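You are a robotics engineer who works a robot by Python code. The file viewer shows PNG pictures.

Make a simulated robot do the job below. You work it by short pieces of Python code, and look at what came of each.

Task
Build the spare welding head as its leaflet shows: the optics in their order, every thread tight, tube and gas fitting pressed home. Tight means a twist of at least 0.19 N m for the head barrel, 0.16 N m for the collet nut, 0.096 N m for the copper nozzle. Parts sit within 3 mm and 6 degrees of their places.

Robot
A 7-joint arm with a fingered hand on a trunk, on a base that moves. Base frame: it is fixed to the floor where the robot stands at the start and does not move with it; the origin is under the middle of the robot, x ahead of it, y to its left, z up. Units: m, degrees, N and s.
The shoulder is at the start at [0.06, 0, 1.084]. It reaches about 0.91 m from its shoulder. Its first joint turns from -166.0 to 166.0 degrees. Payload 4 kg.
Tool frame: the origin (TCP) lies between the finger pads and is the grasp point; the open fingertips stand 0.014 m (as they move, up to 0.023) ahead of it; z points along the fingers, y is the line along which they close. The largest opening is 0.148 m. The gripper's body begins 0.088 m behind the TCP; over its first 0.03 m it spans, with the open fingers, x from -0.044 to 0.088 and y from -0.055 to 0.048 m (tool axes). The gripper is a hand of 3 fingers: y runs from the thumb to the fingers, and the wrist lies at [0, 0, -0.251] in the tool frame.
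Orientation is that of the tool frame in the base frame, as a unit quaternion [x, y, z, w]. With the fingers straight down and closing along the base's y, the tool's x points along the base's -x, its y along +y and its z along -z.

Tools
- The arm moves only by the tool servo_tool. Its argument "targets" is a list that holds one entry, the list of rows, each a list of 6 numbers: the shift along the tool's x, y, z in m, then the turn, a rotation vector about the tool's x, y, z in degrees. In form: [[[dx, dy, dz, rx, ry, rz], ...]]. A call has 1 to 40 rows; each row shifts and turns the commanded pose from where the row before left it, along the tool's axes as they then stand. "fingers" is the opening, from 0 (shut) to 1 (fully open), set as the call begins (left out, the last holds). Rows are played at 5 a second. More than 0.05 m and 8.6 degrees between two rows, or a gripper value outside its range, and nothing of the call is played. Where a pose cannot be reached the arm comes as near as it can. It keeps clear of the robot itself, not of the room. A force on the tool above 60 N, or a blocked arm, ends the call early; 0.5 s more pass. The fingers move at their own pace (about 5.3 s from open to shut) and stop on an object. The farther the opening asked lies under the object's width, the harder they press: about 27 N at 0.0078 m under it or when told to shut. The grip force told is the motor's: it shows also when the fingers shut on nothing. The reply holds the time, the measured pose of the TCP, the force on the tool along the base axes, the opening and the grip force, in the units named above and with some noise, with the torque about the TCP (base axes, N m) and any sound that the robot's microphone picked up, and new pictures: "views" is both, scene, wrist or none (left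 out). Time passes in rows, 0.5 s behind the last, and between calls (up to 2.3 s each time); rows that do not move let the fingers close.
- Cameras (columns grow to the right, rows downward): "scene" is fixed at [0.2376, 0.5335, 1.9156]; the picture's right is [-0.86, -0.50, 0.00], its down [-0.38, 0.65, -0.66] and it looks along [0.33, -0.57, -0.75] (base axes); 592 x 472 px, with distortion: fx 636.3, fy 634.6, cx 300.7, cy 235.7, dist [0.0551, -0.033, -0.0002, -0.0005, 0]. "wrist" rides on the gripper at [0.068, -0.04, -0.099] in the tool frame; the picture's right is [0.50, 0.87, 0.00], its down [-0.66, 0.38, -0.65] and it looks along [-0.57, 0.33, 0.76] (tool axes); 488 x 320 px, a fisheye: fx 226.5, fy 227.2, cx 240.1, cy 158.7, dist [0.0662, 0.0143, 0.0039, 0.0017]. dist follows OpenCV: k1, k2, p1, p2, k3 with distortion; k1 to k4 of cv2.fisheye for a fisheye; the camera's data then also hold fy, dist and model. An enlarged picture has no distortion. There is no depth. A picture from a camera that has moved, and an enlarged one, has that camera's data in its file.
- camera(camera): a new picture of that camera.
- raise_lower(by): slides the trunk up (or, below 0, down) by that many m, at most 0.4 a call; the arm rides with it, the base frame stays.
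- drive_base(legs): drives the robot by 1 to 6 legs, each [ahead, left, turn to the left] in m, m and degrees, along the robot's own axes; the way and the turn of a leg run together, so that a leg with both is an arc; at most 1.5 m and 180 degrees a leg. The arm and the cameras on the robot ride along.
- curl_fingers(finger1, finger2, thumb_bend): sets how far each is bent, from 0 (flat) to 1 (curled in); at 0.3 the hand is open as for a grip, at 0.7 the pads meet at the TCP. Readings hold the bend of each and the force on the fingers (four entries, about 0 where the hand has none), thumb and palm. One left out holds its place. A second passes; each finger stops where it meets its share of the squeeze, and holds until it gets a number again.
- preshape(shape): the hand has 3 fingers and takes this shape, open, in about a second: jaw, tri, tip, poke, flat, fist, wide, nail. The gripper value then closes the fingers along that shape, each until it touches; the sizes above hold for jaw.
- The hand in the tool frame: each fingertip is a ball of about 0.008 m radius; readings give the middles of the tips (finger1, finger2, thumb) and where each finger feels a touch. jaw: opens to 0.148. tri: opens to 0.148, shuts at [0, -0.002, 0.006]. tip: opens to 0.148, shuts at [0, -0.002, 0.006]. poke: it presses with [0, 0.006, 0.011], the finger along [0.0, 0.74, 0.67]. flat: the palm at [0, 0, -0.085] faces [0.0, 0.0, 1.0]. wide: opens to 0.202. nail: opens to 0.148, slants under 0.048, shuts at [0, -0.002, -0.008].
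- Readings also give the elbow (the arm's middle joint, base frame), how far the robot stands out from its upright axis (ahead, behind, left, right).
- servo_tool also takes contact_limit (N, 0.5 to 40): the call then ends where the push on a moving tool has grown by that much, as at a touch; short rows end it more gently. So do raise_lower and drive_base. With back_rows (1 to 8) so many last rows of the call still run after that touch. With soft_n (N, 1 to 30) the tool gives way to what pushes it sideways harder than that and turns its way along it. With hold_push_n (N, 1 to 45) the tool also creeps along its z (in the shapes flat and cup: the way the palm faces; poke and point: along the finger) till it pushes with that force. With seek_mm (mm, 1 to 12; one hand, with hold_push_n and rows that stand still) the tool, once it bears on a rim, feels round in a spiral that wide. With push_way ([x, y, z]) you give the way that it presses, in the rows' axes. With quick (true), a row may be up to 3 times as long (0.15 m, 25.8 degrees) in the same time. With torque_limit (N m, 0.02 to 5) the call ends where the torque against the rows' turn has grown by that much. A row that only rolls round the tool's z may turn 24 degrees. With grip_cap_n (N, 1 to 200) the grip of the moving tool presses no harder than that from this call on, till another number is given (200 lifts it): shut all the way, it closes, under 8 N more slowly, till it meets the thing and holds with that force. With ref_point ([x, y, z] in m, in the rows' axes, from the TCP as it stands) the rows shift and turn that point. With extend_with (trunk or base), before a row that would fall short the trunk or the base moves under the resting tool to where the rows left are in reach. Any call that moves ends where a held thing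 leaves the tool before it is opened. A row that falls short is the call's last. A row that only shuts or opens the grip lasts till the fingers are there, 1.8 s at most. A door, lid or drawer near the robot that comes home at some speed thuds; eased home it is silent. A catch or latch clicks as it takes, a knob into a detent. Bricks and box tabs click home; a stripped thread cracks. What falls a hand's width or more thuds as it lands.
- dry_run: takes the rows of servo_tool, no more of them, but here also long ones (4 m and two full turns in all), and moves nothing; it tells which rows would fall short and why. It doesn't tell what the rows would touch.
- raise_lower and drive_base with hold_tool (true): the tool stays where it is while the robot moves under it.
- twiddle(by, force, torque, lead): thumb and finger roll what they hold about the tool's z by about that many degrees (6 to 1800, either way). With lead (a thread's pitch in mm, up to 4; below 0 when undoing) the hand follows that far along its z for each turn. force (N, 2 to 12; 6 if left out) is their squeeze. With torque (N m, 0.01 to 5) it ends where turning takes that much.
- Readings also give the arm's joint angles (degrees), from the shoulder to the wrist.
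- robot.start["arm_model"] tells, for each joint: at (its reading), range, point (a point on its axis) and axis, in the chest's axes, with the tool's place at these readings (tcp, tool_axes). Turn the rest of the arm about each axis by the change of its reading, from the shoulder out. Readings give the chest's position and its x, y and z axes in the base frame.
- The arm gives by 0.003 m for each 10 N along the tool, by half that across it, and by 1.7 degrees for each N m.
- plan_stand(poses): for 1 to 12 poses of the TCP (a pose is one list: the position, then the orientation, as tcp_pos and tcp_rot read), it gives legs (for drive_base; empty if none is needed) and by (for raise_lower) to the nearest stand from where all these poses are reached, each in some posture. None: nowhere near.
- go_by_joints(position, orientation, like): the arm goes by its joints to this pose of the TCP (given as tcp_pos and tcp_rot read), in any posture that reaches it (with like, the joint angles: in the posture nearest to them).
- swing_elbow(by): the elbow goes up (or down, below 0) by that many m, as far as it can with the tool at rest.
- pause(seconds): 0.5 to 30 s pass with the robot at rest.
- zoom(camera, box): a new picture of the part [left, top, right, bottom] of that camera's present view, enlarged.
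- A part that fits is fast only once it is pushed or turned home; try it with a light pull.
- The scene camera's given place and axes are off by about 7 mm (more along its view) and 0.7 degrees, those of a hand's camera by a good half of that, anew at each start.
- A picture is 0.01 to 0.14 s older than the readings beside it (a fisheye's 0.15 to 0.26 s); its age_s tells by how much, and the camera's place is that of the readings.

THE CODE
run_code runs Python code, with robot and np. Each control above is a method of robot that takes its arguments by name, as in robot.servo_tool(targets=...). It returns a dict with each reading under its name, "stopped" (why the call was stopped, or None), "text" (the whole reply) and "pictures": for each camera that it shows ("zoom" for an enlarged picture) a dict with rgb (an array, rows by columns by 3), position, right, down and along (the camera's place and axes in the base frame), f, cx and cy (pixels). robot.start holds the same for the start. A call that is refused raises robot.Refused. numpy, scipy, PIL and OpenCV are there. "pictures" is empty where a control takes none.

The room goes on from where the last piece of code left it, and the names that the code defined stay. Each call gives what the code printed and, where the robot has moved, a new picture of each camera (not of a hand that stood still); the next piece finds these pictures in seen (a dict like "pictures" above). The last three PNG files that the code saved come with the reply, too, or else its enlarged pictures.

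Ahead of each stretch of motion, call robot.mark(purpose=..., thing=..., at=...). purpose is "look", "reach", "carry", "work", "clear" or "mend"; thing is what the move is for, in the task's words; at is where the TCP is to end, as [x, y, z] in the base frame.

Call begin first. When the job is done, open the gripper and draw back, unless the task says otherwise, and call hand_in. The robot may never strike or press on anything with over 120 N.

Request:
begin()

```text
The code runs in /workdir/runs/start0.
t: 0.0
tcp_pos: [0.3502, 0.1253, 1.1551]
tcp_rot: [-0.001, 1.0, 0.0, 0.0]
contact_force: [-0.2, 0.4, -0.6]
wrist_torque: [-0.01, 0.0, 0.01]
gripper_width: 0.1478
grip_force: 0.1
shape: jaw
bend: [0.3, 0.3, 0.3]
finger forces: [0.1, 0.0, 0.1, 0.0, 0.0, 0.1]
fingertips: [[0.071, 0.0408, 0.0056], [-0.071, 0.0414, 0.0054], [-0.0003, -0.082, 0.0064]]
joint angles: [-21.6, -7.8, 1.6, 107.1, 0.2, 80.6, -66.9]
elbow: [0.0506, -0.0043, 1.4246]
trunk travel left (down, up): [-0.519, 0.071]
robot x, y, heading: [-0.0019, -0.0018, 0.0]
stands out: [0.433, 0.285, 0.322, 0.261]
chest position: [0.0, -0.0012, 1.0848]
chest axes: [[1.0, 0.0, 0.0], [0.0, 1.0, -0.0001], [0.0, 0.0001, 1.0]]
at 0 s; pictures: scene, wrist
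```

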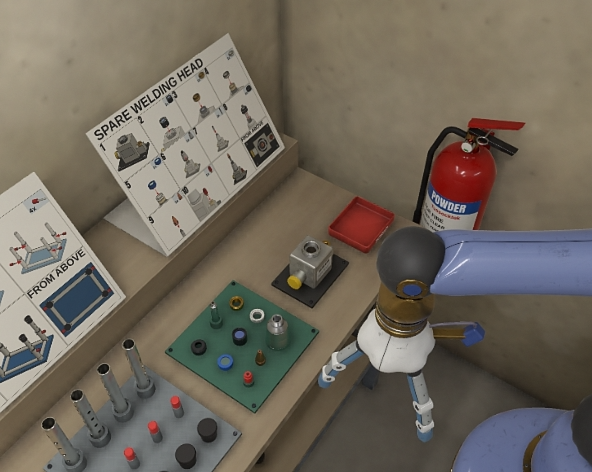

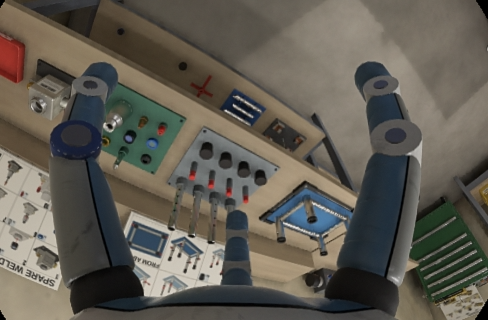

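```python
from PIL import Image
print(robot.start['text'])
print(robot.start['arm_model'])
print(robot.start.keys())
def Z(cam, box, name):
    r = robot.zoom(camera=cam, box=box)
    p = r['pictures']['zoom']
    Image.fromarray(p['rgb']).save(name)
    print(name, p['rgb'].shape, {k:v for k,v in p.items() if k!='rgb'})
    return p
z1 = Z('scene',[80,25,300,260],'leaf.png')
z2 = Z('scene',[160,270,330,420],'tray.png')
z3 = Z('scene',[260,190,400,320],'body.png')
```

```text
t: 0.0
tcp_pos: [0.3502, 0.1253, 1.1551]
tcp_rot: [-0.001, 1.0, 0.0, 0.0]
contact_force: [-0.2, 0.4, -0.6]
wrist_torque: [-0.01, 0.0, 0.01]
gripper_width: 0.1478
grip_force: 0.1
shape: jaw
bend: [0.3, 0.3, 0.3]
finger forces: [0.1, 0.0, 0.1, 0.0, 0.0, 0.1]
fingertips: [[0.071, 0.0408, 0.0056], [-0.071, 0.0414, 0.0054], [-0.0003, -0.082, 0.0064]]
joint angles: [-21.6, -7.8, 1.6, 107.1, 0.2, 80.6, -66.9]
elbow: [0.0506, -0.0043, 1.4246]
trunk travel left (down, up): [-0.519, 0.071]
robot x, y, heading: [-0.0019, -0.0018, 0.0]
stands out: [0.433, 0.285, 0.322, 0.261]
chest position: [0.0, -0.0012, 1.0848]
chest axes: [[1.0, 0.0, 0.0], [0.0, 1.0, -0.0001], [0.0, 0.0001, 1.0]]
{'at': [-21.58, -7.77, 1.6, 107.12, 0.21, 80.63, -66.85], 'range': [[-164.0, 164.0], [-84.0, 118.0], [-147.0, 147.0], [2.0, 147.0], [-164.0, 164.0], [-115.0, 115.0], [-172.0, 172.0]], 'point': [[0.06, -0.0001, -0.1617], [0.06, -0.0001, 0.0002], [0.0473, -0.0051, 0.1002], [0.0509, -0.0026, 0.3386], [0.1502, 0.04, 0.3578], [0.3498, 0.1252, 0.3221], [0.3498, 0.1252, 0.2521]], 'axis': [[0.0, 0.0001, -1.0], [-0.3678, 0.9299, 0.0001], [-0.1258, -0.0498, 0.9908], [-0.3934, 0.9194, -0.0037], [0.9074, 0.3876, -0.1625], [-0.3929, 0.9196, -0.0001], [0.0003, 0.0, -1.0]], 'slides': [False, False, False, False, False, False, False], 'tcp': [0.3499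, 0.1252, 0.0714], 'tool_axes': [[-1.0, 0.0002, -0.0003], [0.0002, 1.0, 0.0], [0.0003, 0.0, -1.0]]}
dict_keys(['stopped', 'text', 't', 'tcp_pos', 'tcp_rot', 'contact_force', 'wrist_torque', 'gripper_width', 'grip_force', 'shape', 'bend', 'finger forces', 'fingertips', 'joint angles', 'elbow', 'trunk travel left (down, up)', 'robot x, y, heading', 'stands out', 'chest position', 'chest axes', 'pictures', 'arm_model'])
leaf.png (476, 592, 3) {'position': array([0.2376, 0.5335, 1.9156]), 'right': array([-0.8641, -0.5033,  0.    ]), 'down': array([-0.3795,  0.6515, -0.6569]), 'along': array([ 0.3306, -0.5676, -0.754 ]), 'f': 1292.9, 'cx': 519.3, 'cy': 426.6, 'age_s': 0.031}
tray.png (476, 592, 3) {'position': array([0.2376, 0.5335, 1.9156]), 'right': array([-0.8641, -0.5033,  0.    ]), 'down': array([-0.3795,  0.6515, -0.6569]), 'along': array([ 0.3306, -0.5676, -0.754 ]), 'f': 2024.8, 'cx': 472.5, 'cy': -109.3, 'age_s': 0.031}
body.png (476, 592, 3) {'position': array([0.2376, 0.5335, 1.9156]), 'right': array([-0.8641, -0.5033,  0.    ]), 'down': array([-0.3795,  0.6515, -0.6569]), 'along': array([ 0.3306, -0.5676, -0.754 ]), 'f': 2325.8, 'cx': 189.0, 'cy': 167.4, 'age_s': 0.031}
at 0 s; pictures: leaf.png, tray.png, body.png
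```

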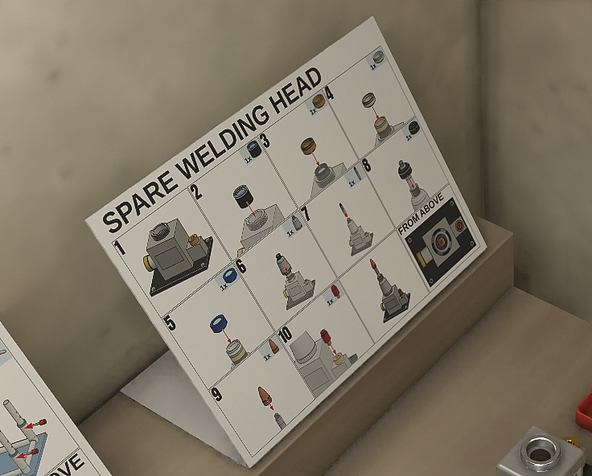

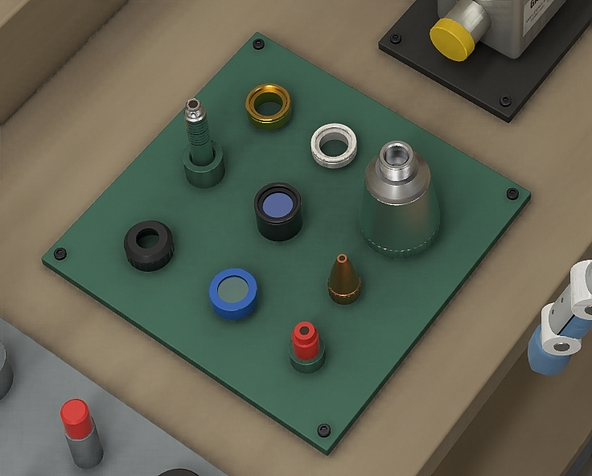

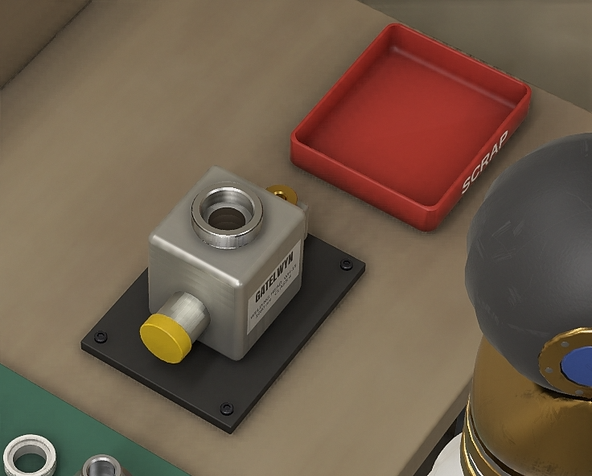

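```python
a = Z('scene',[140,75,220,155],'l1.png')
b = Z('scene',[190,40,270,120],'l2.png')
c = Z('scene',[130,135,220,215],'l3.png')
```

```text
l1.png (476, 592, 3) {'position': array([0.2376, 0.5335, 1.9156]), 'right': array([-0.8641, -0.5033,  0.    ]), 'down': array([-0.3795,  0.6515, -0.6569]), 'along': array([ 0.3306, -0.5676, -0.754 ]), 'f': 3795.6, 'cx': 1012.6, 'cy': 956.6, 'age_s': 0.031}
l2.png (476, 592, 3) {'position': array([0.2376, 0.5335, 1.9156]), 'right': array([-0.8641, -0.5033,  0.    ]), 'down': array([-0.3795,  0.6515, -0.6569]), 'along': array([ 0.3306, -0.5676, -0.754 ]), 'f': 3807.3, 'cx': 717.1, 'cy': 1168.0, 'age_s': 0.031}
l3.png (476, 592, 3) {'position': array([0.2376, 0.5335, 1.9156]), 'right': array([-0.8641, -0.5033,  0.    ]), 'down': array([-0.3795,  0.6515, -0.6569]), 'along': array([ 0.3306, -0.5676, -0.754 ]), 'f': 3784.1, 'cx': 1040.6, 'cy': 599.0, 'age_s': 0.031}
at 0 s; pictures: l1.png, l2.png, l3.png
```

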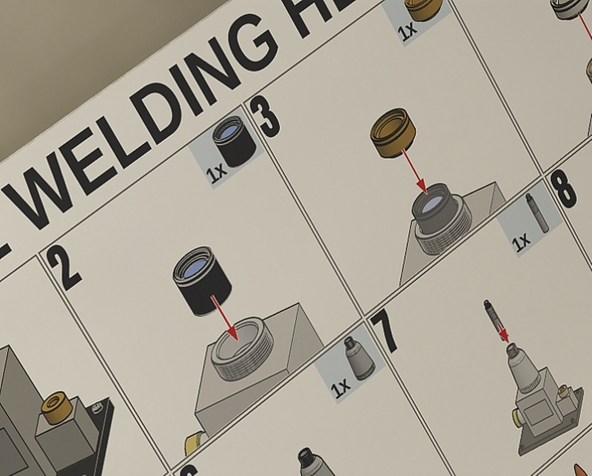

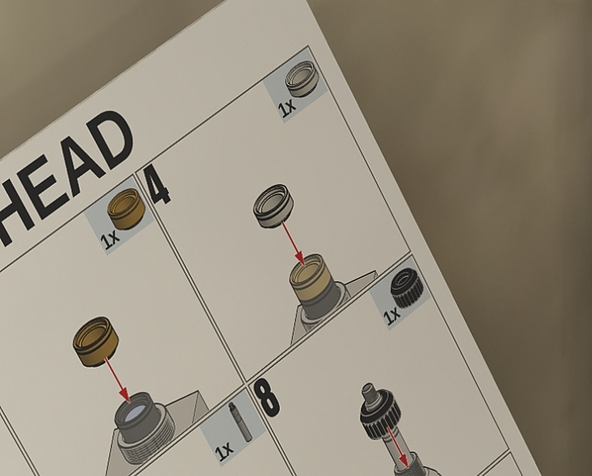

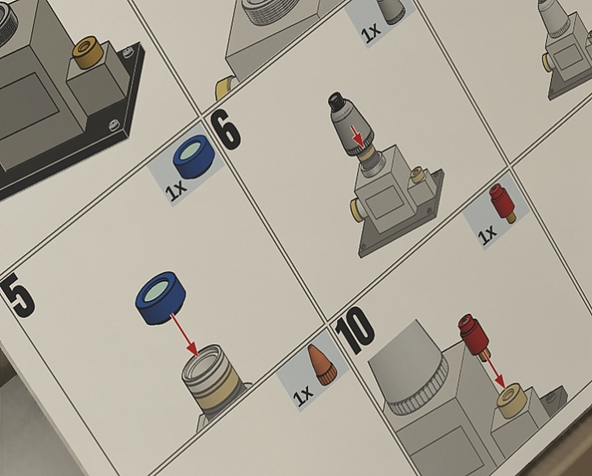

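```python
d = Z('scene',[195,90,275,170],'l4.png')
e = Z('scene',[150,170,230,250],'l5.png')
f = Z('scene',[210,120,290,200],'l6.png')
```

```text
l4.png (476, 592, 3) {'position': array([0.2376, 0.5335, 1.9156]), 'right': array([-0.8641, -0.5033,  0.    ]), 'down': array([-0.3795,  0.6515, -0.6569]), 'along': array([ 0.3306, -0.5676, -0.754 ]), 'f': 3791.8, 'cx': 686.5, 'cy': 867.9, 'age_s': 0.031}
l5.png (476, 592, 3) {'position': array([0.2376, 0.5335, 1.9156]), 'right': array([-0.8641, -0.5033,  0.    ]), 'down': array([-0.3795,  0.6515, -0.6569]), 'along': array([ 0.3306, -0.5676, -0.754 ]), 'f': 3784.1, 'cx': 952.6, 'cy': 390.9, 'age_s': 0.031}
l6.png (476, 592, 3) {'position': array([0.2376, 0.5335, 1.9156]), 'right': array([-0.8641, -0.5033,  0.    ]), 'down': array([-0.3795,  0.6515, -0.6569]), 'along': array([ 0.3306, -0.5676, -0.754 ]), 'f': 3784.1, 'cx': 596.9, 'cy': 688.5, 'age_s': 0.031}
at 0 s; pictures: l4.png, l5.png, l6.png
```

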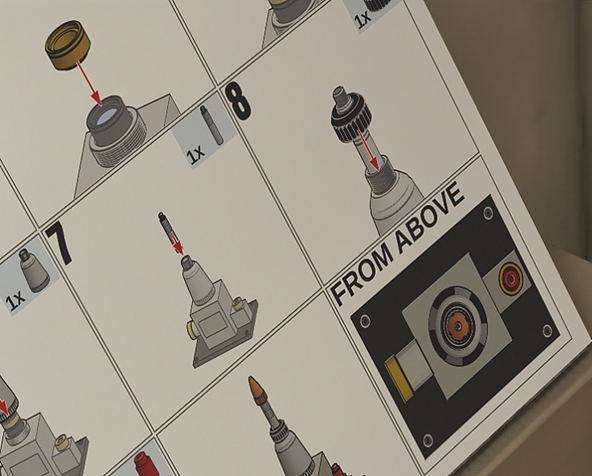

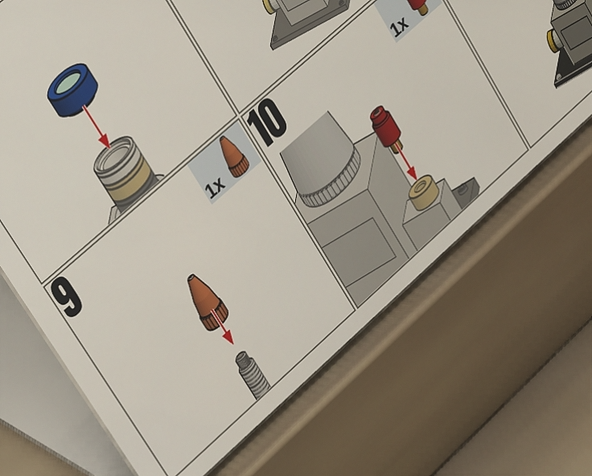

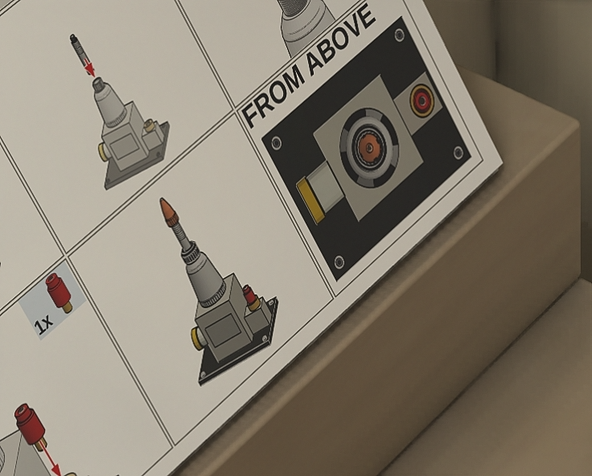

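```python
t1 = Z('scene',[195,285,275,350],'t1.png')
t2 = Z('scene',[180,325,260,390],'t2.png')
t3 = Z('scene',[235,305,315,395],'t3.png')
```

```text
t1.png (476, 592, 3) {'position': array([0.2376, 0.5335, 1.9156]), 'right': array([-0.8641, -0.5033,  0.    ]), 'down': array([-0.3795,  0.6515, -0.6569]), 'along': array([ 0.3306, -0.5676, -0.754 ]), 'f': 4654.4, 'cx': 775.4, 'cy': -360.8, 'age_s': 0.031}
t2.png (476, 592, 3) {'position': array([0.2376, 0.5335, 1.9156]), 'right': array([-0.8641, -0.5033,  0.    ]), 'down': array([-0.3795,  0.6515, -0.6569]), 'along': array([ 0.3306, -0.5676, -0.754 ]), 'f': 4666.1, 'cx': 885.7, 'cy': -654.7, 'age_s': 0.031}
t3.png (476, 592, 3) {'position': array([0.2376, 0.5335, 1.9156]), 'right': array([-0.8641, -0.5033,  0.    ]), 'down': array([-0.3795,  0.6515, -0.6569]), 'along': array([ 0.3306, -0.5676, -0.754 ]), 'f': 3372.8, 'cx': 431.8, 'cy': -368.0, 'age_s': 0.031}
at 0 s; pictures: t1.png, t2.png, t3.png
```

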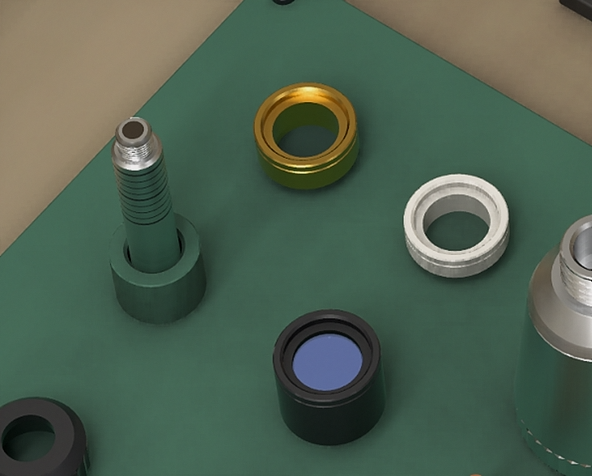

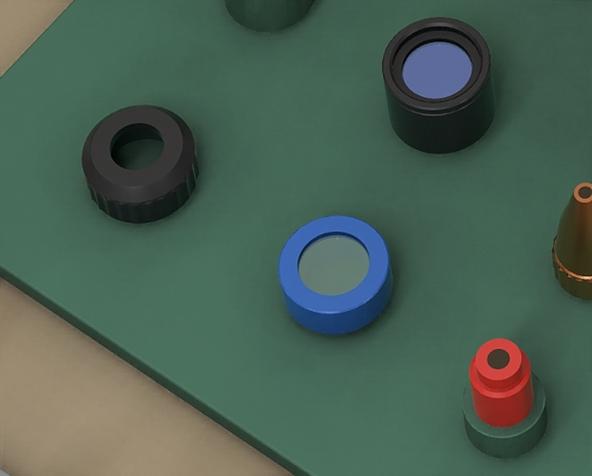

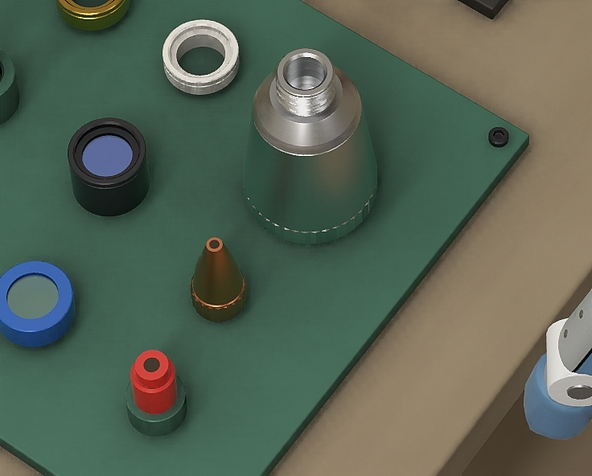

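```python
w1 = Z('wrist',[90,85,200,180],'w1.png')
w2 = Z('wrist',[10,50,110,135],'w2.png')
b1 = Z('scene',[270,230,350,310],'b1.png')
print({k:v for k,v in robot.start['pictures']['wrist'].items() if k!='rgb'})
print({k:v for k,v in robot.start['pictures']['scene'].items() if k!='rgb'})
```

```text
w1.png (488, 488, 3) {'position': array([0.2806, 0.0861, 1.2555]), 'right': array([-5.002e-01,  8.660e-01,  1.000e-04]), 'down': array([0.6544, 0.3779, 0.6548]), 'along': array([ 0.567 ,  0.3276, -0.7558]), 'f': 820.8, 'cx': 634.6, 'cy': 355.5, 'age_s': 0.171}
w2.png (488, 488, 3) {'position': array([0.2806, 0.0861, 1.2555]), 'right': array([-5.002e-01,  8.660e-01,  1.000e-04]), 'down': array([0.6544, 0.3779, 0.6548]), 'along': array([ 0.567 ,  0.3276, -0.7558]), 'f': 562.6, 'cx': 843.2, 'cy': 474.6, 'age_s': 0.171}
b1.png (476, 592, 3) {'position': array([0.2376, 0.5335, 1.9156]), 'right': array([-0.8641, -0.5033,  0.    ]), 'down': array([-0.3795,  0.6515, -0.6569]), 'along': array([ 0.3306, -0.5676, -0.754 ]), 'f': 3780.3, 'cx': 240.6, 'cy': 33.8, 'age_s': 0.031}
{'position': array([0.2806, 0.0861, 1.2555]), 'right': array([-5.002e-01,  8.660e-01,  1.000e-04]), 'down': array([0.6544, 0.3779, 0.6548]), 'along': array([ 0.567 ,  0.3276, -0.7558]), 'f': 226.5, 'cx': 240.1, 'cy': 158.7, 'fy': 227.2, 'dist': array([0.0662, 0.0143, 0.0039, 0.0017]), 'model': 'fisheye', 'age_s': 0.171}
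{'position': array([0.2376, 0.5335, 1.9156]), 'right': array([-0.8641, -0.5033,  0.    ]), 'down': array([-0.3795,  0.6515, -0.6569]), 'along': array([ 0.3306, -0.5676, -0.754 ]), 'f': 636.3, 'cx': 300.7, 'cy': 235.7, 'fy': 634.6, 'dist': array([ 0.0551, -0.033 , -0.0002, -0.0005,  0.    ]), 'model': 'radial', 'age_s': 0.031}
at 0 s; pictures: w1.png, w2.png, b1.png
```

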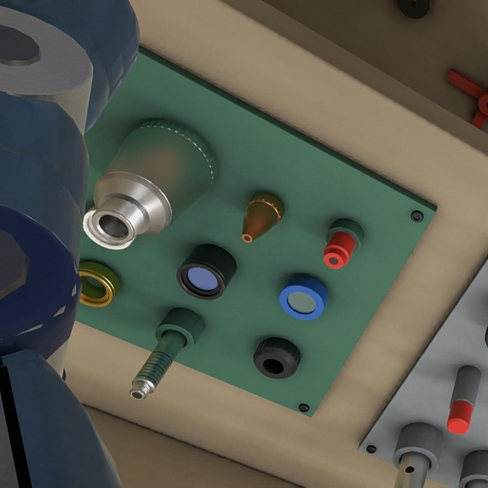

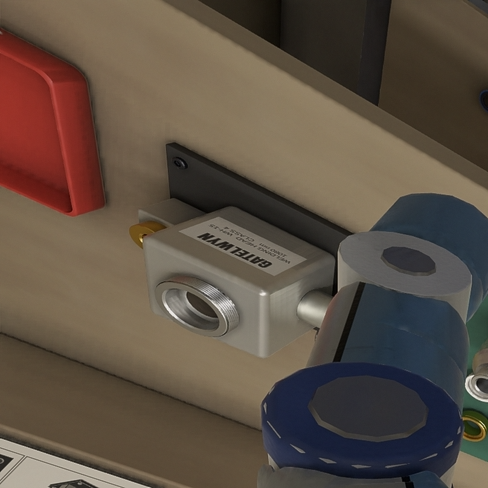

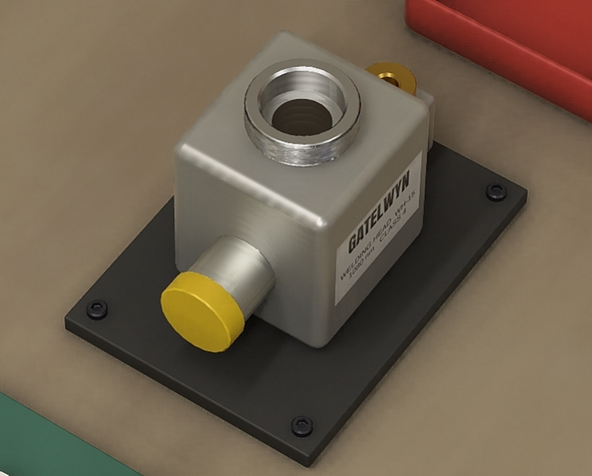

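```python
from scipy.spatial.transform import Rotation as Rot
import cv2
np.set_printoptions(precision=4, suppress=True, linewidth=160)
def ray(p,u,v):
    d = p['along'] + p['right']*(u-p['cx'])/p['f'] + p['down']*(v-p['cy'])/p['f']
    return np.array(p['position']), d/np.linalg.norm(d)
def tri(*obs):
    A=np.zeros((3,3)); b=np.zeros(3); R=[]
    for p,u,v in obs:
        o,d=ray(p,u,v); M=np.eye(3)-np.outer(d,d); A+=M; b+=M@o; R.append((o,M))
    x=np.linalg.solve(A,b)
    return x,[round(float(np.linalg.norm(M@(x-o)))*1000,1) for o,M in R]
def onz(p,u,v,z):
    o,d=ray(p,u,v); return o+d*(z-o[2])/d[2]
def proj(p,X):
    X=np.asarray(X)-p['position']
    z=X@p['along']
    return np.stack([p['cx']+p['f']*(X@p['right'])/z, p['cy']+p['f']*(X@p['down'])/z],-1)
pts={'screwA':((z2,323,430),(w1,417,216)),'screwB':((z2,60,254),(w1,304,408)),
'nozzle':((z2,342,258),(w1,247,238)),'red':((z2,304,331),(w1,335,260)),'blue':((z2,233,289),(w1,301,301)),
'lens':((z2,278,203),(w1,203,277)),'nut':((z2,148,238),(w1,273,366)),'tube':((z2,193,104),(w1,138,394)),
'barrel':((z2,396,155),(w1,113,227)),'neck':((b1,302,101),(w2,189,308)),'port':((b1,390,78),(w2,141,235)),'bscrew':((b1,496,190),(w2,179,163))}
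for k,v in pts.items(): print(k,*tri(*v))
```

```text
screwA [0.5906 0.1041 0.7983] [0.2, 0.2]
screwB [0.7991 0.0878 0.7989] [0.3, 0.3]
nozzle [0.629  0.0194 0.8386] [0.3, 0.3]
red [0.6243 0.0694 0.8312] [0.3, 0.3]
blue [0.6856 0.0584 0.8104] [0.3, 0.3]
lens [ 0.6926 -0.0028  0.8174] [1.4, 1.4]
nut [0.7509 0.0569 0.814 ] [0.3, 0.3]
tube [ 0.7558 -0.009   0.8736] [1.1, 1.1]
barrel [ 0.6247 -0.0383  0.8786] [0.6, 0.6]
neck [ 0.6551 -0.2254  0.8835] [1.3, 1.3]
port [ 0.6519 -0.2873  0.835 ] [1.5, 1.5]
bscrew [ 0.6031 -0.2828  0.8025] [2.2, 2.2]
at 0 s; pictures: none, as the robot has not moved
```

```python
h1 = Z('scene',[305,290,495,450],'h1.png')
print('edge', onz(z2,440,474,0.788), onz(z2,591,290,0.788), onz(z3,470,385,0.788))
print('brass', onz(t1,305,126,0.808),'white',onz(t1,456,218,0.805))
print('tray corners',[onz(z2,*q,0.795) for q in [(258,32),(531,194),(328,449),(42,258)]])
print('scrap',[onz(z3,*q,0.81) for q in [(390,22),(533,85),(432,212),(290,140)]])
print('leaflet bottom', onz(z1,247,467,0.87), onz(z1,487,247,0.87))
print(robot.plan_stand(poses=[[0.756,-0.009,0.98,0,1,0,0],[0.751,0.057,0.82,0,1,0,0],[0.655,-0.225,1.08,0,1,0,0],[0.652,-0.287,0.86,0,1,0,0],[0.624,0.069,0.83,0,1,0,0]])['text'])
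def crop(p,box,s,name):
    im=Image.fromarray(p['rgb']).crop(box); im=im.resize((im.width*s,im.height*s),Image.LANCZOS); 
    if name: im.save(name)
    return im
ims=[crop(a,(150,230,300,400),3,None),crop(b,(50,300,200,470),3,None),crop(b,(220,170,370,340),3,None),crop(c,(110,260,260,430),3,None)]
W=Image.new('RGB',(900,1020))
for i,im in enumerate(ims): W.paste(im,((i%2)*450,(i//2)*510))
W.save('m1.png')
ims=[crop(c,(300,80,450,250),3,None),crop(d,(120,200,270,370),3,None),crop(d,(300,70,450,240),3,None),crop(f,(130,190,280,360),3,None)]
W=Image.new('RGB',(900,1020))
for i,im in enumerate(ims): W.paste(im,((i%2)*450,(i//2)*510))
W.save('m2.png')
```

```text
h1.png (476, 592, 3) {'position': array([0.2376, 0.5335, 1.9156]), 'right': array([-0.8641, -0.5033,  0.    ]), 'down': array([-0.3795,  0.6515, -0.6569]), 'along': array([ 0.3306, -0.5676, -0.754 ]), 'f': 1899.8, 'cx': 0.7, 'cy': -161.9, 'age_s': 0.031}
edge [0.5187 0.089  0.788 ] [ 0.4995 -0.0645  0.788 ] [ 0.5013 -0.2512  0.788 ]
brass [ 0.7468 -0.0704  0.808 ] white [ 0.693  -0.0673  0.805 ]
tray corners [array([ 0.7919, -0.1233,  0.795 ]), array([ 0.5647, -0.1035,  0.795 ]), array([0.5823, 0.1116, 0.795 ]), array([0.8093, 0.0941, 0.795 ])]
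scrap [array([ 0.6713, -0.4773,  0.81  ]), array([ 0.5648, -0.4728,  0.81  ]), array([ 0.5737, -0.3429,  0.81  ]), array([ 0.6784, -0.3512,  0.81  ])]
leaflet bottom [ 0.9136 -0.0622  0.87  ] [ 0.8764 -0.4849  0.87  ]
legs: [[0.225, 0.0, 0.0]]
by: 0.0
at 0 s; pictures: scene, wrist, h1.png, m1.png, m2.png
```

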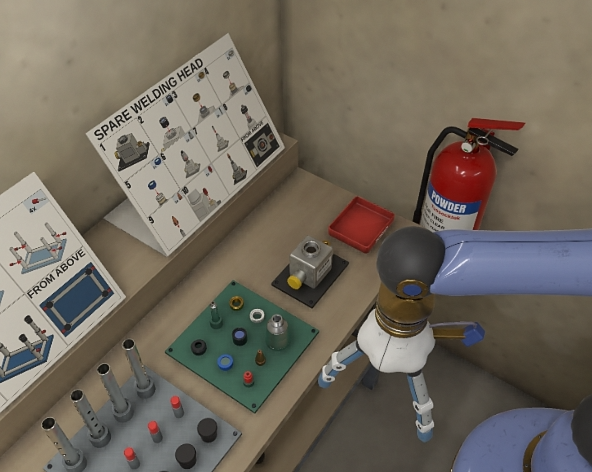

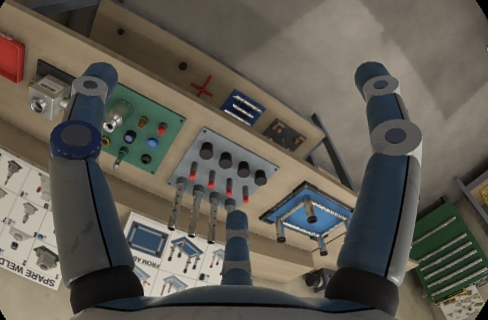

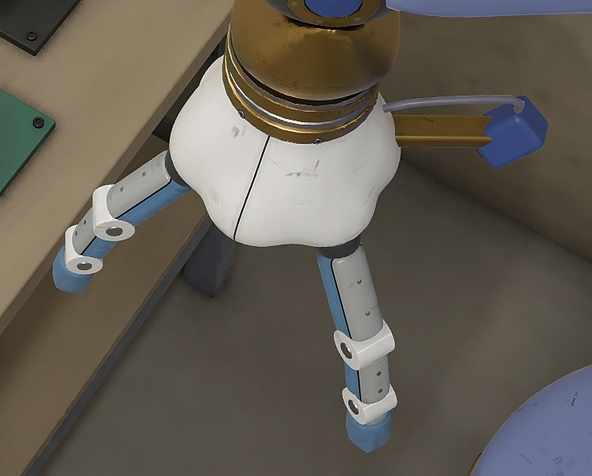

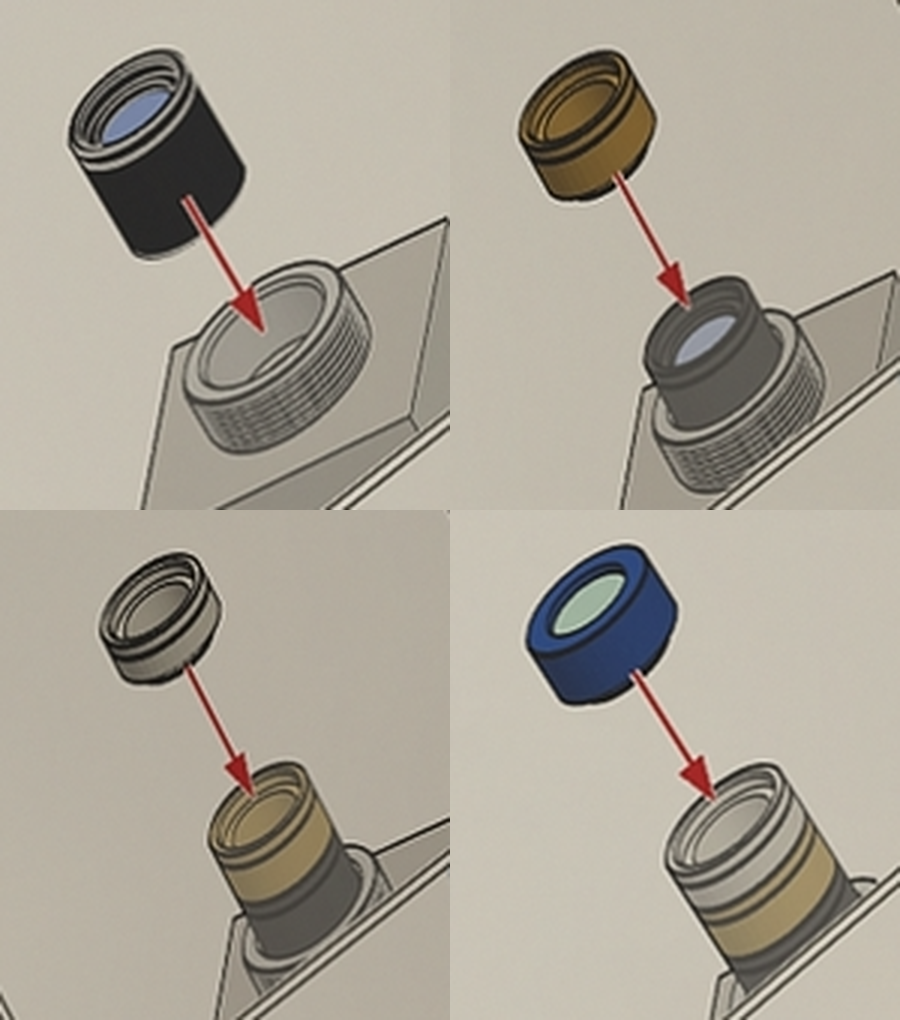

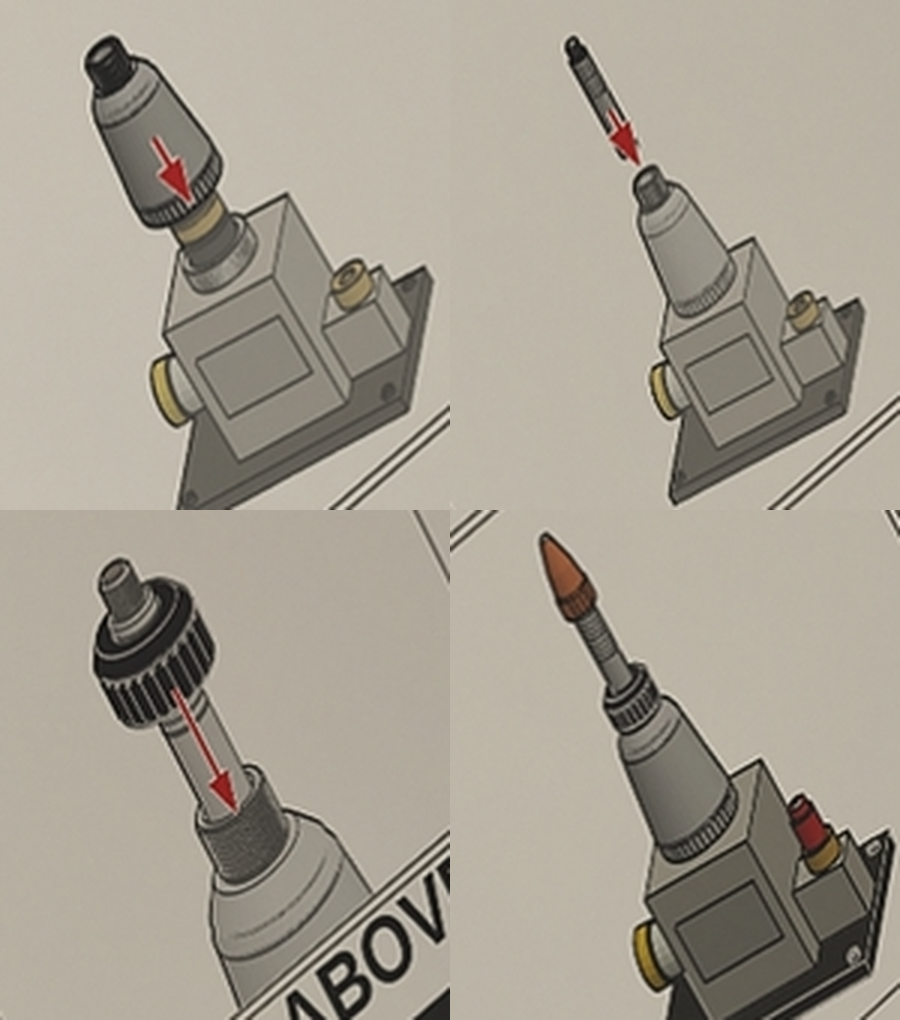

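```python
r=robot.camera(camera='wrist'); print(r['text']); print(r.keys())
r=robot.zoom(camera='wrist',box=[40,40,160,180]); print(r['text'])
fa=Z('wrist',[30,40,170,180],'fa.png'); fb=Z('wrist',[310,40,450,180],'fb.png'); fc=Z('wrist',[180,190,300,310],'fc.png')
Rt=Rot.from_quat(robot.start['tcp_rot']).as_matrix(); pt=np.array(robot.start['tcp_pos'])
tips=np.array(robot.start['fingertips'])@Rt.T+pt
print(proj(fb,tips[0]),proj(fc,tips[1]),proj(fa,tips[2]))
print((fa['position']-pt)@Rt, fa['right']@Rt, fa['down']@Rt, fa['along']@Rt)
```

```text
taken
dict_keys(['stopped', 'text', 'taken', 'pictures'])
2.54 times; it has an f, cx and cy of its own
fa.png (488, 488, 3) {'position': array([0.2806, 0.0861, 1.2555]), 'right': array([-0.5002,  0.866 ,  0.0001]), 'down': array([0.6544, 0.3779, 0.6548]), 'along': array([ 0.567 ,  0.3276, -0.7558]), 'f': 492.7, 'cx': 644.7, 'cy': 395.6, 'age_s': 0.171}
fb.png (488, 488, 3) {'position': array([0.2806, 0.0861, 1.2555]), 'right': array([-0.5002,  0.866 ,  0.0001]), 'down': array([0.6544, 0.3779, 0.6548]), 'along': array([ 0.567 ,  0.3276, -0.7558]), 'f': 493.2, 'cx': -156.7, 'cy': 395.6, 'age_s': 0.171}
fc.png (488, 488, 3) {'position': array([0.2806, 0.0861, 1.2555]), 'right': array([-0.5002,  0.866 ,  0.0001]), 'down': array([0.6544, 0.3779, 0.6548]), 'along': array([ 0.567 ,  0.3276, -0.7558]), 'f': 772.5, 'cx': 244.2, 'cy': -107.2, 'age_s': 0.171}
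[170.2127 207.5564] [242.6445 113.6012] [310.812  209.2295]
[ 0.0697 -0.0391 -0.1004] [ 0.4985  0.867  -0.0001] [-0.6552  0.3766 -0.6548] [-0.5677  0.3265  0.7558]
at 0 s; pictures: fa.png, fb.png, fc.png
```

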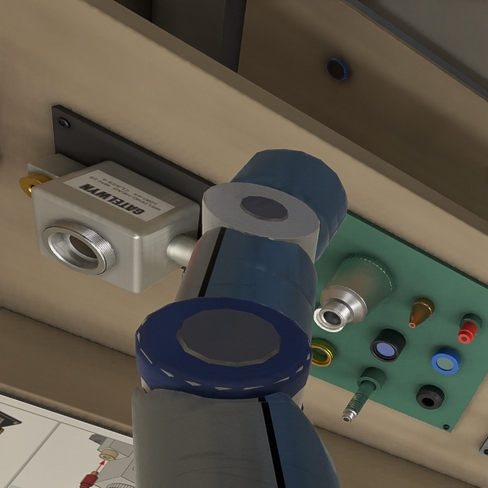

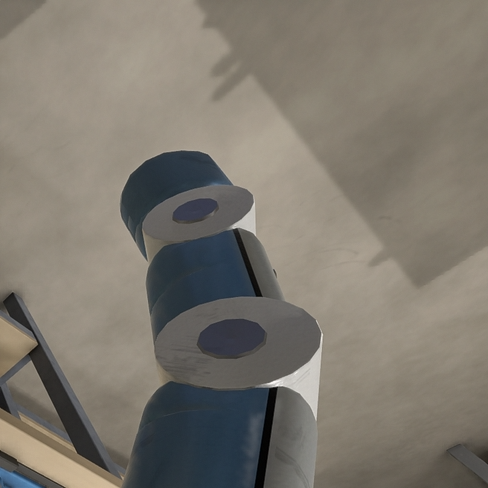

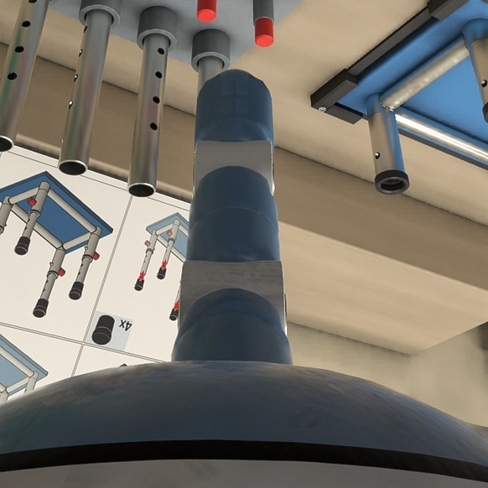

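```python
robot.mark(purpose='reach',thing='black lens cell (first optic)',at=[0.50,0.125,1.155])
r=robot.drive_base(legs=[[0.15,0,0]]); print(r['text'])
r=robot.preshape(shape='tip'); print(r['text'])
w=robot.camera(camera='wrist')['pictures']['wrist']; print({k:v for k,v in w.items() if k!='rgb'})
s=robot.camera(camera='scene')['pictures']['scene']; print({k:v for k,v in s.items() if k!='rgb'})
```

```text
t: 1.9
tcp_pos: [0.4991, 0.1232, 1.1552]
tcp_rot: [0.003, 1.0, 0.0, 0.001]
contact_force: [0.9, -0.2, -0.2]
wrist_torque: [-0.01, 0.02, 0.01]
gripper_width: 0.1478
grip_force: 0.0
shape: jaw
bend: [0.3, 0.3, 0.3]
finger forces: [0.0, 0.0, 0.1, 0.0, 0.1, 0.0]
fingertips: [[0.071, 0.0408, 0.0056], [-0.071, 0.0414, 0.0054], [-0.0003, -0.082, 0.0064]]
joint angles: [-21.6, -7.8, 1.6, 107.1, 0.2, 80.6, -66.9]
elbow: [0.1989, -0.0032, 1.4227]
trunk travel left (down, up): [-0.519, 0.071]
robot x, y, heading: [0.1486, 0.0005, -0.3]
stands out: [0.433, 0.286, 0.322, 0.261]
chest position: [0.1498, 0.0004, 1.0836]
chest axes: [[1.0, -0.0041, -0.0004], [0.0041, 1.0, -0.0001], [0.0004, 0.0001, 1.0]]
t: 2.8
tcp_pos: [0.4986, 0.1227, 1.1551]
tcp_rot: [0.002, 1.0, 0.0, 0.001]
contact_force: [0.5, 0.6, 0.2]
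wrist_torque: [0.02, -0.01, 0.0]
gripper_width: 0.1478
grip_force: 0.1
shape: tip
bend: [0.3, 0.3, 0.3]
finger forces: [0.0, 0.0, 0.0, 0.0, 0.0, 0.2]
fingertips: [[0.071, 0.0408, 0.0056], [-0.071, 0.0414, 0.0054], [-0.0003, -0.082, 0.0064]]
joint angles: [-21.6, -7.8, 1.6, 107.1, 0.2, 80.6, -66.9]
elbow: [0.1989, -0.0032, 1.4227]
trunk travel left (down, up): [-0.519, 0.071]
robot x, y, heading: [0.1482, 0.0005, -0.3]
stands out: [0.433, 0.286, 0.322, 0.261]
chest position: [0.1493, -0.0004, 1.0842]
chest axes: [[1.0, -0.0041, 0.0], [0.0041, 1.0, -0.0001], [0.0, 0.0001, 1.0]]
{'position': array([0.4312, 0.0846, 1.2556]), 'right': array([-0.4961,  0.8683, -0.0003]), 'down': array([0.6568, 0.3755, 0.6538]), 'along': array([ 0.5678,  0.3242, -0.7566]), 'f': 226.5, 'cx': 240.1, 'cy': 158.7, 'fy': 227.2, 'dist': array([0.0662, 0.0143, 0.0039, 0.0017]), 'model': 'fisheye', 'age_s': 0.188}
{'position': array([0.2376, 0.5335, 1.9156]), 'right': array([-0.8641, -0.5033,  0.    ]), 'down': array([-0.3795,  0.6515, -0.6569]), 'along': array([ 0.3306, -0.5676, -0.754 ]), 'f': 636.3, 'cx': 300.7, 'cy': 235.7, 'fy': 634.6, 'dist': array([ 0.0551, -0.033 , -0.0002, -0.0005,  0.    ]), 'model': 'radial', 'age_s': 0.048}
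at 3 s; pictures: scene, wrist
```

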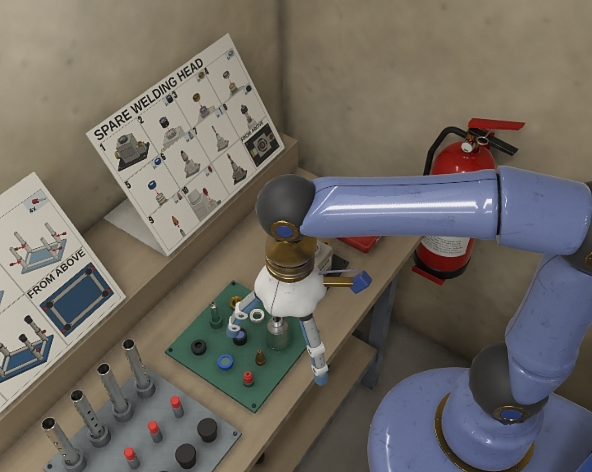

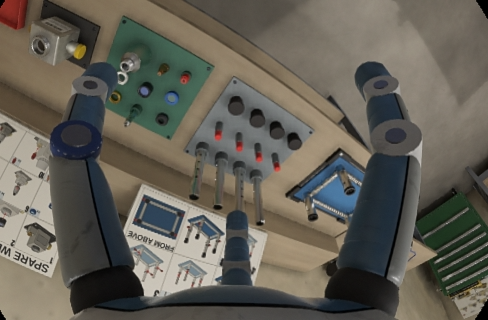

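```python
for i in range(3):
    w=robot.camera(camera='wrist')['pictures']['wrist']; print(w['position'],w['along'])
R1=r
w3=Z('wrist',[105,25,215,135],'w3.png'); w4=Z('wrist',[20,5,100,80],'w4.png')
AM=robot.start['arm_model']
def fk(q):
    R=np.eye(3); t=np.zeros(3)
    for a0,a,p,ax in zip(AM['at'],q,AM['point'],AM['axis']):
        ax=np.array(ax)/np.linalg.norm(ax); p=np.array(p)
        Ri=Rot.from_rotvec(ax*np.radians(a-a0)).as_matrix()
        t=t+R@(p-Ri@p); R=R@Ri
    return R@np.array(AM['tcp'])+t, R@np.array(AM['tool_axes']).T
print(fk(r['joint angles']))
```

```text
[0.4312 0.0846 1.2556] [ 0.5678  0.3242 -0.7566]
[0.4312 0.0846 1.2556] [ 0.5678  0.3242 -0.7566]
[0.4312 0.0846 1.2556] [ 0.5678  0.3242 -0.7566]
w3.png (488, 488, 3) {'position': array([0.4312, 0.0846, 1.2556]), 'right': array([-0.4961,  0.8683, -0.0003]), 'down': array([0.6568, 0.3755, 0.6538]), 'along': array([ 0.5678,  0.3242, -0.7566]), 'f': 787.8, 'cx': 575.6, 'cy': 569.2, 'age_s': 0.188}
w4.png (488, 488, 3) {'position': array([0.4312, 0.0846, 1.2556]), 'right': array([-0.4961,  0.8683, -0.0003]), 'down': array([0.6568, 0.3755, 0.6538]), 'along': array([ 0.5678,  0.3242, -0.7566]), 'f': 613.3, 'cx': 925.0, 'cy': 688.2, 'age_s': 0.188}
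(array([0.35  , 0.1253, 0.0717]), array([[-1.    , -0.0011,  0.0017],
       [-0.0011,  1.    ,  0.0004],
       [-0.0017,  0.0004, -1.    ]]))
at 3 s; pictures: w3.png, w4.png
```

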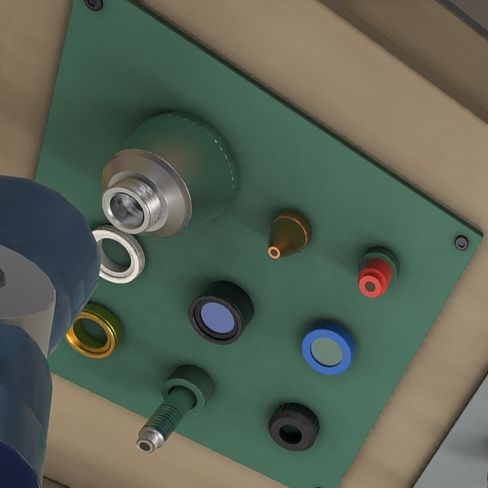

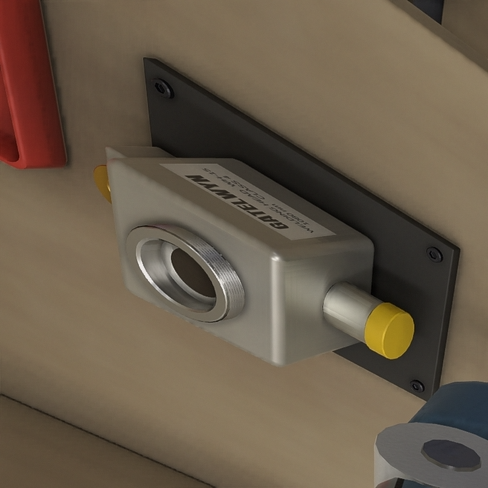

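```python
R0=np.diag([-1.,1,-1])
def Ry(psi): return Rot.from_euler('z',psi,degrees=True).as_matrix()@R0
def yaw_of(R):
    M=R@R0; return np.degrees(np.arctan2(M[1,0]-M[0,1],M[0,0]+M[1,1]))
class S: pass
S.P=np.array([0.4994,0.1233,1.1553]); S.R=Ry(-0.3); S.psi=-0.3; S.last=R1
LOG=[]
def show(r,full=False):
    Rm=Rot.from_quat(r['tcp_rot']).as_matrix()
    p,Rk=fk(r['joint angles'])
    print('t',r['t'],'stop',r['stopped'],'\n pos',np.array(r['tcp_pos']),'cmd',S.P,'fk',p,'chest',np.array(r['chest position']),'trunk',r['trunk travel left (down, up)'][1],'\n yaw %.1f (cmd %.1f)'%(yaw_of(Rm),S.psi),'z',Rm[:,2],'F',r['contact_force'],'T',r['wrist_torque'],'w',r['gripper_width'],'g',r['grip_force'],'\n ff',r['finger forces'],'tips',r['fingertips'],'q',r['joint angles'])
    known={'stopped','text','t','tcp_pos','tcp_rot','contact_force','wrist_torque','gripper_width','grip_force','shape','bend','finger forces','fingertips','joint angles','elbow','trunk travel left (down, up)','robot x, y, heading','stands out','chest position','chest axes','pictures'}
    ex={k:v for k,v in r.items() if k not in known}
    if ex: print(' extra',ex)
    if full: print(r['text'])
def rows_for(poses):
    P,R=S.P.copy(),S.R.copy(); rows=[]
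    for p,Rn in poses:
        rows.append([float(x) for x in list(R.T@(p-P))+list(Rot.from_matrix(R.T@Rn).as_rotvec(degrees=True))])
        P,R=p,Rn
    return rows
def play(poses,psi=None,width=None,**kw):
    rows=rows_for(poses)
    if width is not None: kw['fingers']=float(np.clip(width/0.148,0,1))
    r=robot.servo_tool(targets=[rows],**kw)
    S.P,S.R=np.array(poses[-1][0]),poses[-1][1]
    if psi is not None: S.psi=psi
    S.last=r; LOG.append((S.P.copy(),S.psi,r)); show(r)
    return r
def bez(ctrl,n=400):
    ctrl=np.array(ctrl,float); t=np.linspace(0,1,n)[:,None,None]; c=np.repeat(ctrl[None],n,0)
    while c.shape[1]>1: c=c[:,:-1]*(1-t)+c[:,1:]*t
    return c[:,0]
def path(ctrl,psi=None,n=None,step=0.03,yawwin=(0,1),hold=0):
    c=bez([S.P]+list(ctrl)); s=np.r_[0,np.cumsum(np.linalg.norm(np.diff(c,axis=0),axis=1))]
    psi=S.psi if psi is None else psi
    n=max(n or 2,int(np.ceil(1.5*s[-1]/step)))
    while True:
        u=np.arange(1,n+1)/n; e=u*u*(3-2*u)
        v=np.clip((u-yawwin[0])/(yawwin[1]-yawwin[0]),0,1); ey=0.5*v+0.5*v*v*(3-2*v)
        ys=S.psi+(psi-S.psi)*ey
        if np.max(np.abs(np.diff(np.r_[S.psi,ys])))<8.4: break
        n+=1
    out=[(np.array([np.interp(x*s[-1],s,c[:,k]) for k in range(3)]) if s[-1]>0 else S.P.copy(),Ry(y)) for x,y in zip(e,ys)]
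    return out+[out[-1]]*hold
def go(ctrl,psi=None,n=None,step=0.03,yawwin=(0,1),hold=0,**kw):
    return play(path(ctrl,psi,n,step,yawwin,hold),psi=psi,**kw)
print(tri((t1,327,355),(w1,203,275),(w3,216,319)))
robot.mark(purpose='reach',thing='black lens cell (first optic)',at=[0.692,-0.004,0.825])
r=go([[0.60,0.06,1.08],[0.692,-0.004,1.0],[0.692,-0.004,0.885]],psi=0,n=20,width=0.046)
```

```text
(array([ 0.6954, -0.0035,  0.8153]), [1.9, 2.8, 3.0])
t 7.0 stop None 
 pos [ 0.6902 -0.0031  0.8856] cmd [ 0.692 -0.004  0.885] fk [ 0.542  -0.0008 -0.1989] chest [ 0.1495 -0.0004  1.0842] trunk 0.071 
 yaw -0.2 (cmd 0.0) z [ 0.  0. -1.] F [0.7, -0.1, 0.0] T [0.01, -0.01, 0.03] w 0.0447 g 0.1 
 ff [0.0, 0.0, 0.1, 0.1, 0.0, 0.0] tips [[0.0267, 0.0149, 0.0061], [-0.027, 0.0143, 0.0065], [0.0007, -0.0315, 0.0053]] q [-4.1, 35.8, -5.6, 98.8, 4.6, 45.7, -93.6]
 extra {"joints allow a turn about the tool's z of": [310.0, -130.0]}
at 7 s; pictures: scene, wrist
```

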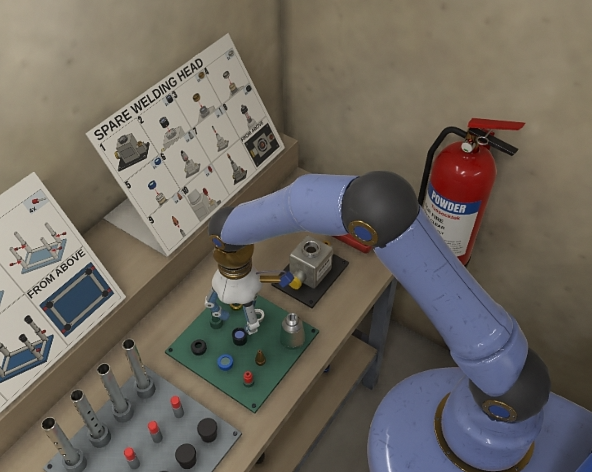

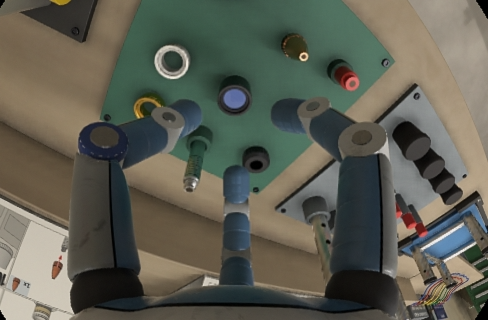

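```python
print(r['text'])
z4=Z('scene',[160,270,330,420],'tray.png')
t4=Z('scene',[245,290,345,370],'t4.png')
w5=Z('wrist',[140,0,330,190],'w5.png')
cpath=bez([[0.4994,0.1233,1.1553],[0.60,0.06,1.08],[0.692,-0.004,1.0],[0.692,-0.004,0.885]],12); print(cpath)
```

```text
t: 7.0
tcp_pos: [0.6902, -0.0031, 0.8856]
tcp_rot: [0.002, 1.0, 0.0, 0.0]
contact_force: [0.7, -0.1, 0.0]
wrist_torque: [0.01, -0.01, 0.03]
gripper_width: 0.0447
grip_force: 0.1
shape: tip
bend: [0.58, 0.58, 0.58]
finger forces: [0.0, 0.0, 0.1, 0.1, 0.0, 0.0]
fingertips: [[0.0267, 0.0149, 0.0061], [-0.027, 0.0143, 0.0065], [0.0007, -0.0315, 0.0053]]
joint angles: [-4.1, 35.8, -5.6, 98.8, 4.6, 45.7, -93.6]
elbow: [0.4342, 0.0109, 1.3351]
joints allow a turn about the tool's z of: [310.0, -130.0]
trunk travel left (down, up): [-0.519, 0.071]
robot x, y, heading: [0.1482, 0.0005, -0.3]
stands out: [0.607, 0.286, 0.322, 0.261]
chest position: [0.1495, -0.0004, 1.0842]
chest axes: [[1.0, -0.0041, -0.0001], [0.0041, 1.0, -0.0001], [0.0001, 0.0001, 1.0]]
tray.png (476, 592, 3) {'position': array([0.2376, 0.5335, 1.9156]), 'right': array([-0.8641, -0.5033,  0.    ]), 'down': array([-0.3795,  0.6515, -0.6569]), 'along': array([ 0.3306, -0.5676, -0.754 ]), 'f': 2024.8, 'cx': 472.5, 'cy': -109.3, 'age_s': 0.049}
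t4.png (476, 592, 3) {'position': array([0.2376, 0.5335, 1.9156]), 'right': array([-0.8641, -0.5033,  0.    ]), 'down': array([-0.3795,  0.6515, -0.6569]), 'along': array([ 0.3306, -0.5676, -0.754 ]), 'f': 3769.8, 'cx': 329.7, 'cy': -321.2, 'age_s': 0.049}
w5.png (488, 488, 3) {'position': array([ 0.6235, -0.0423,  0.9848]), 'right': array([-0.4966,  0.868 , -0.0015]), 'down': array([0.657 , 0.377 , 0.6528]), 'along': array([ 0.5672,  0.3232, -0.7576]), 'f': 480.3, 'cx': 258.4, 'cy': 413.1, 'age_s': 0.189}
[[ 0.4994  0.1233  1.1553]
 [ 0.5266  0.1061  1.1346]
 [ 0.5529  0.0891  1.1136]
 [ 0.5781  0.0727  1.092 ]
 [ 0.6017  0.0571  1.0698]
 [ 0.6234  0.0426  1.0469]
 [ 0.6428  0.0296  1.023 ]
 [ 0.6595  0.0183  0.998 ]
 [ 0.6732  0.009   0.9719]
 [ 0.6834  0.002   0.9444]
 [ 0.6898 -0.0025  0.9155]
 [ 0.692  -0.004   0.885 ]]
at 7 s; pictures: tray.png, t4.png, w5.png
```

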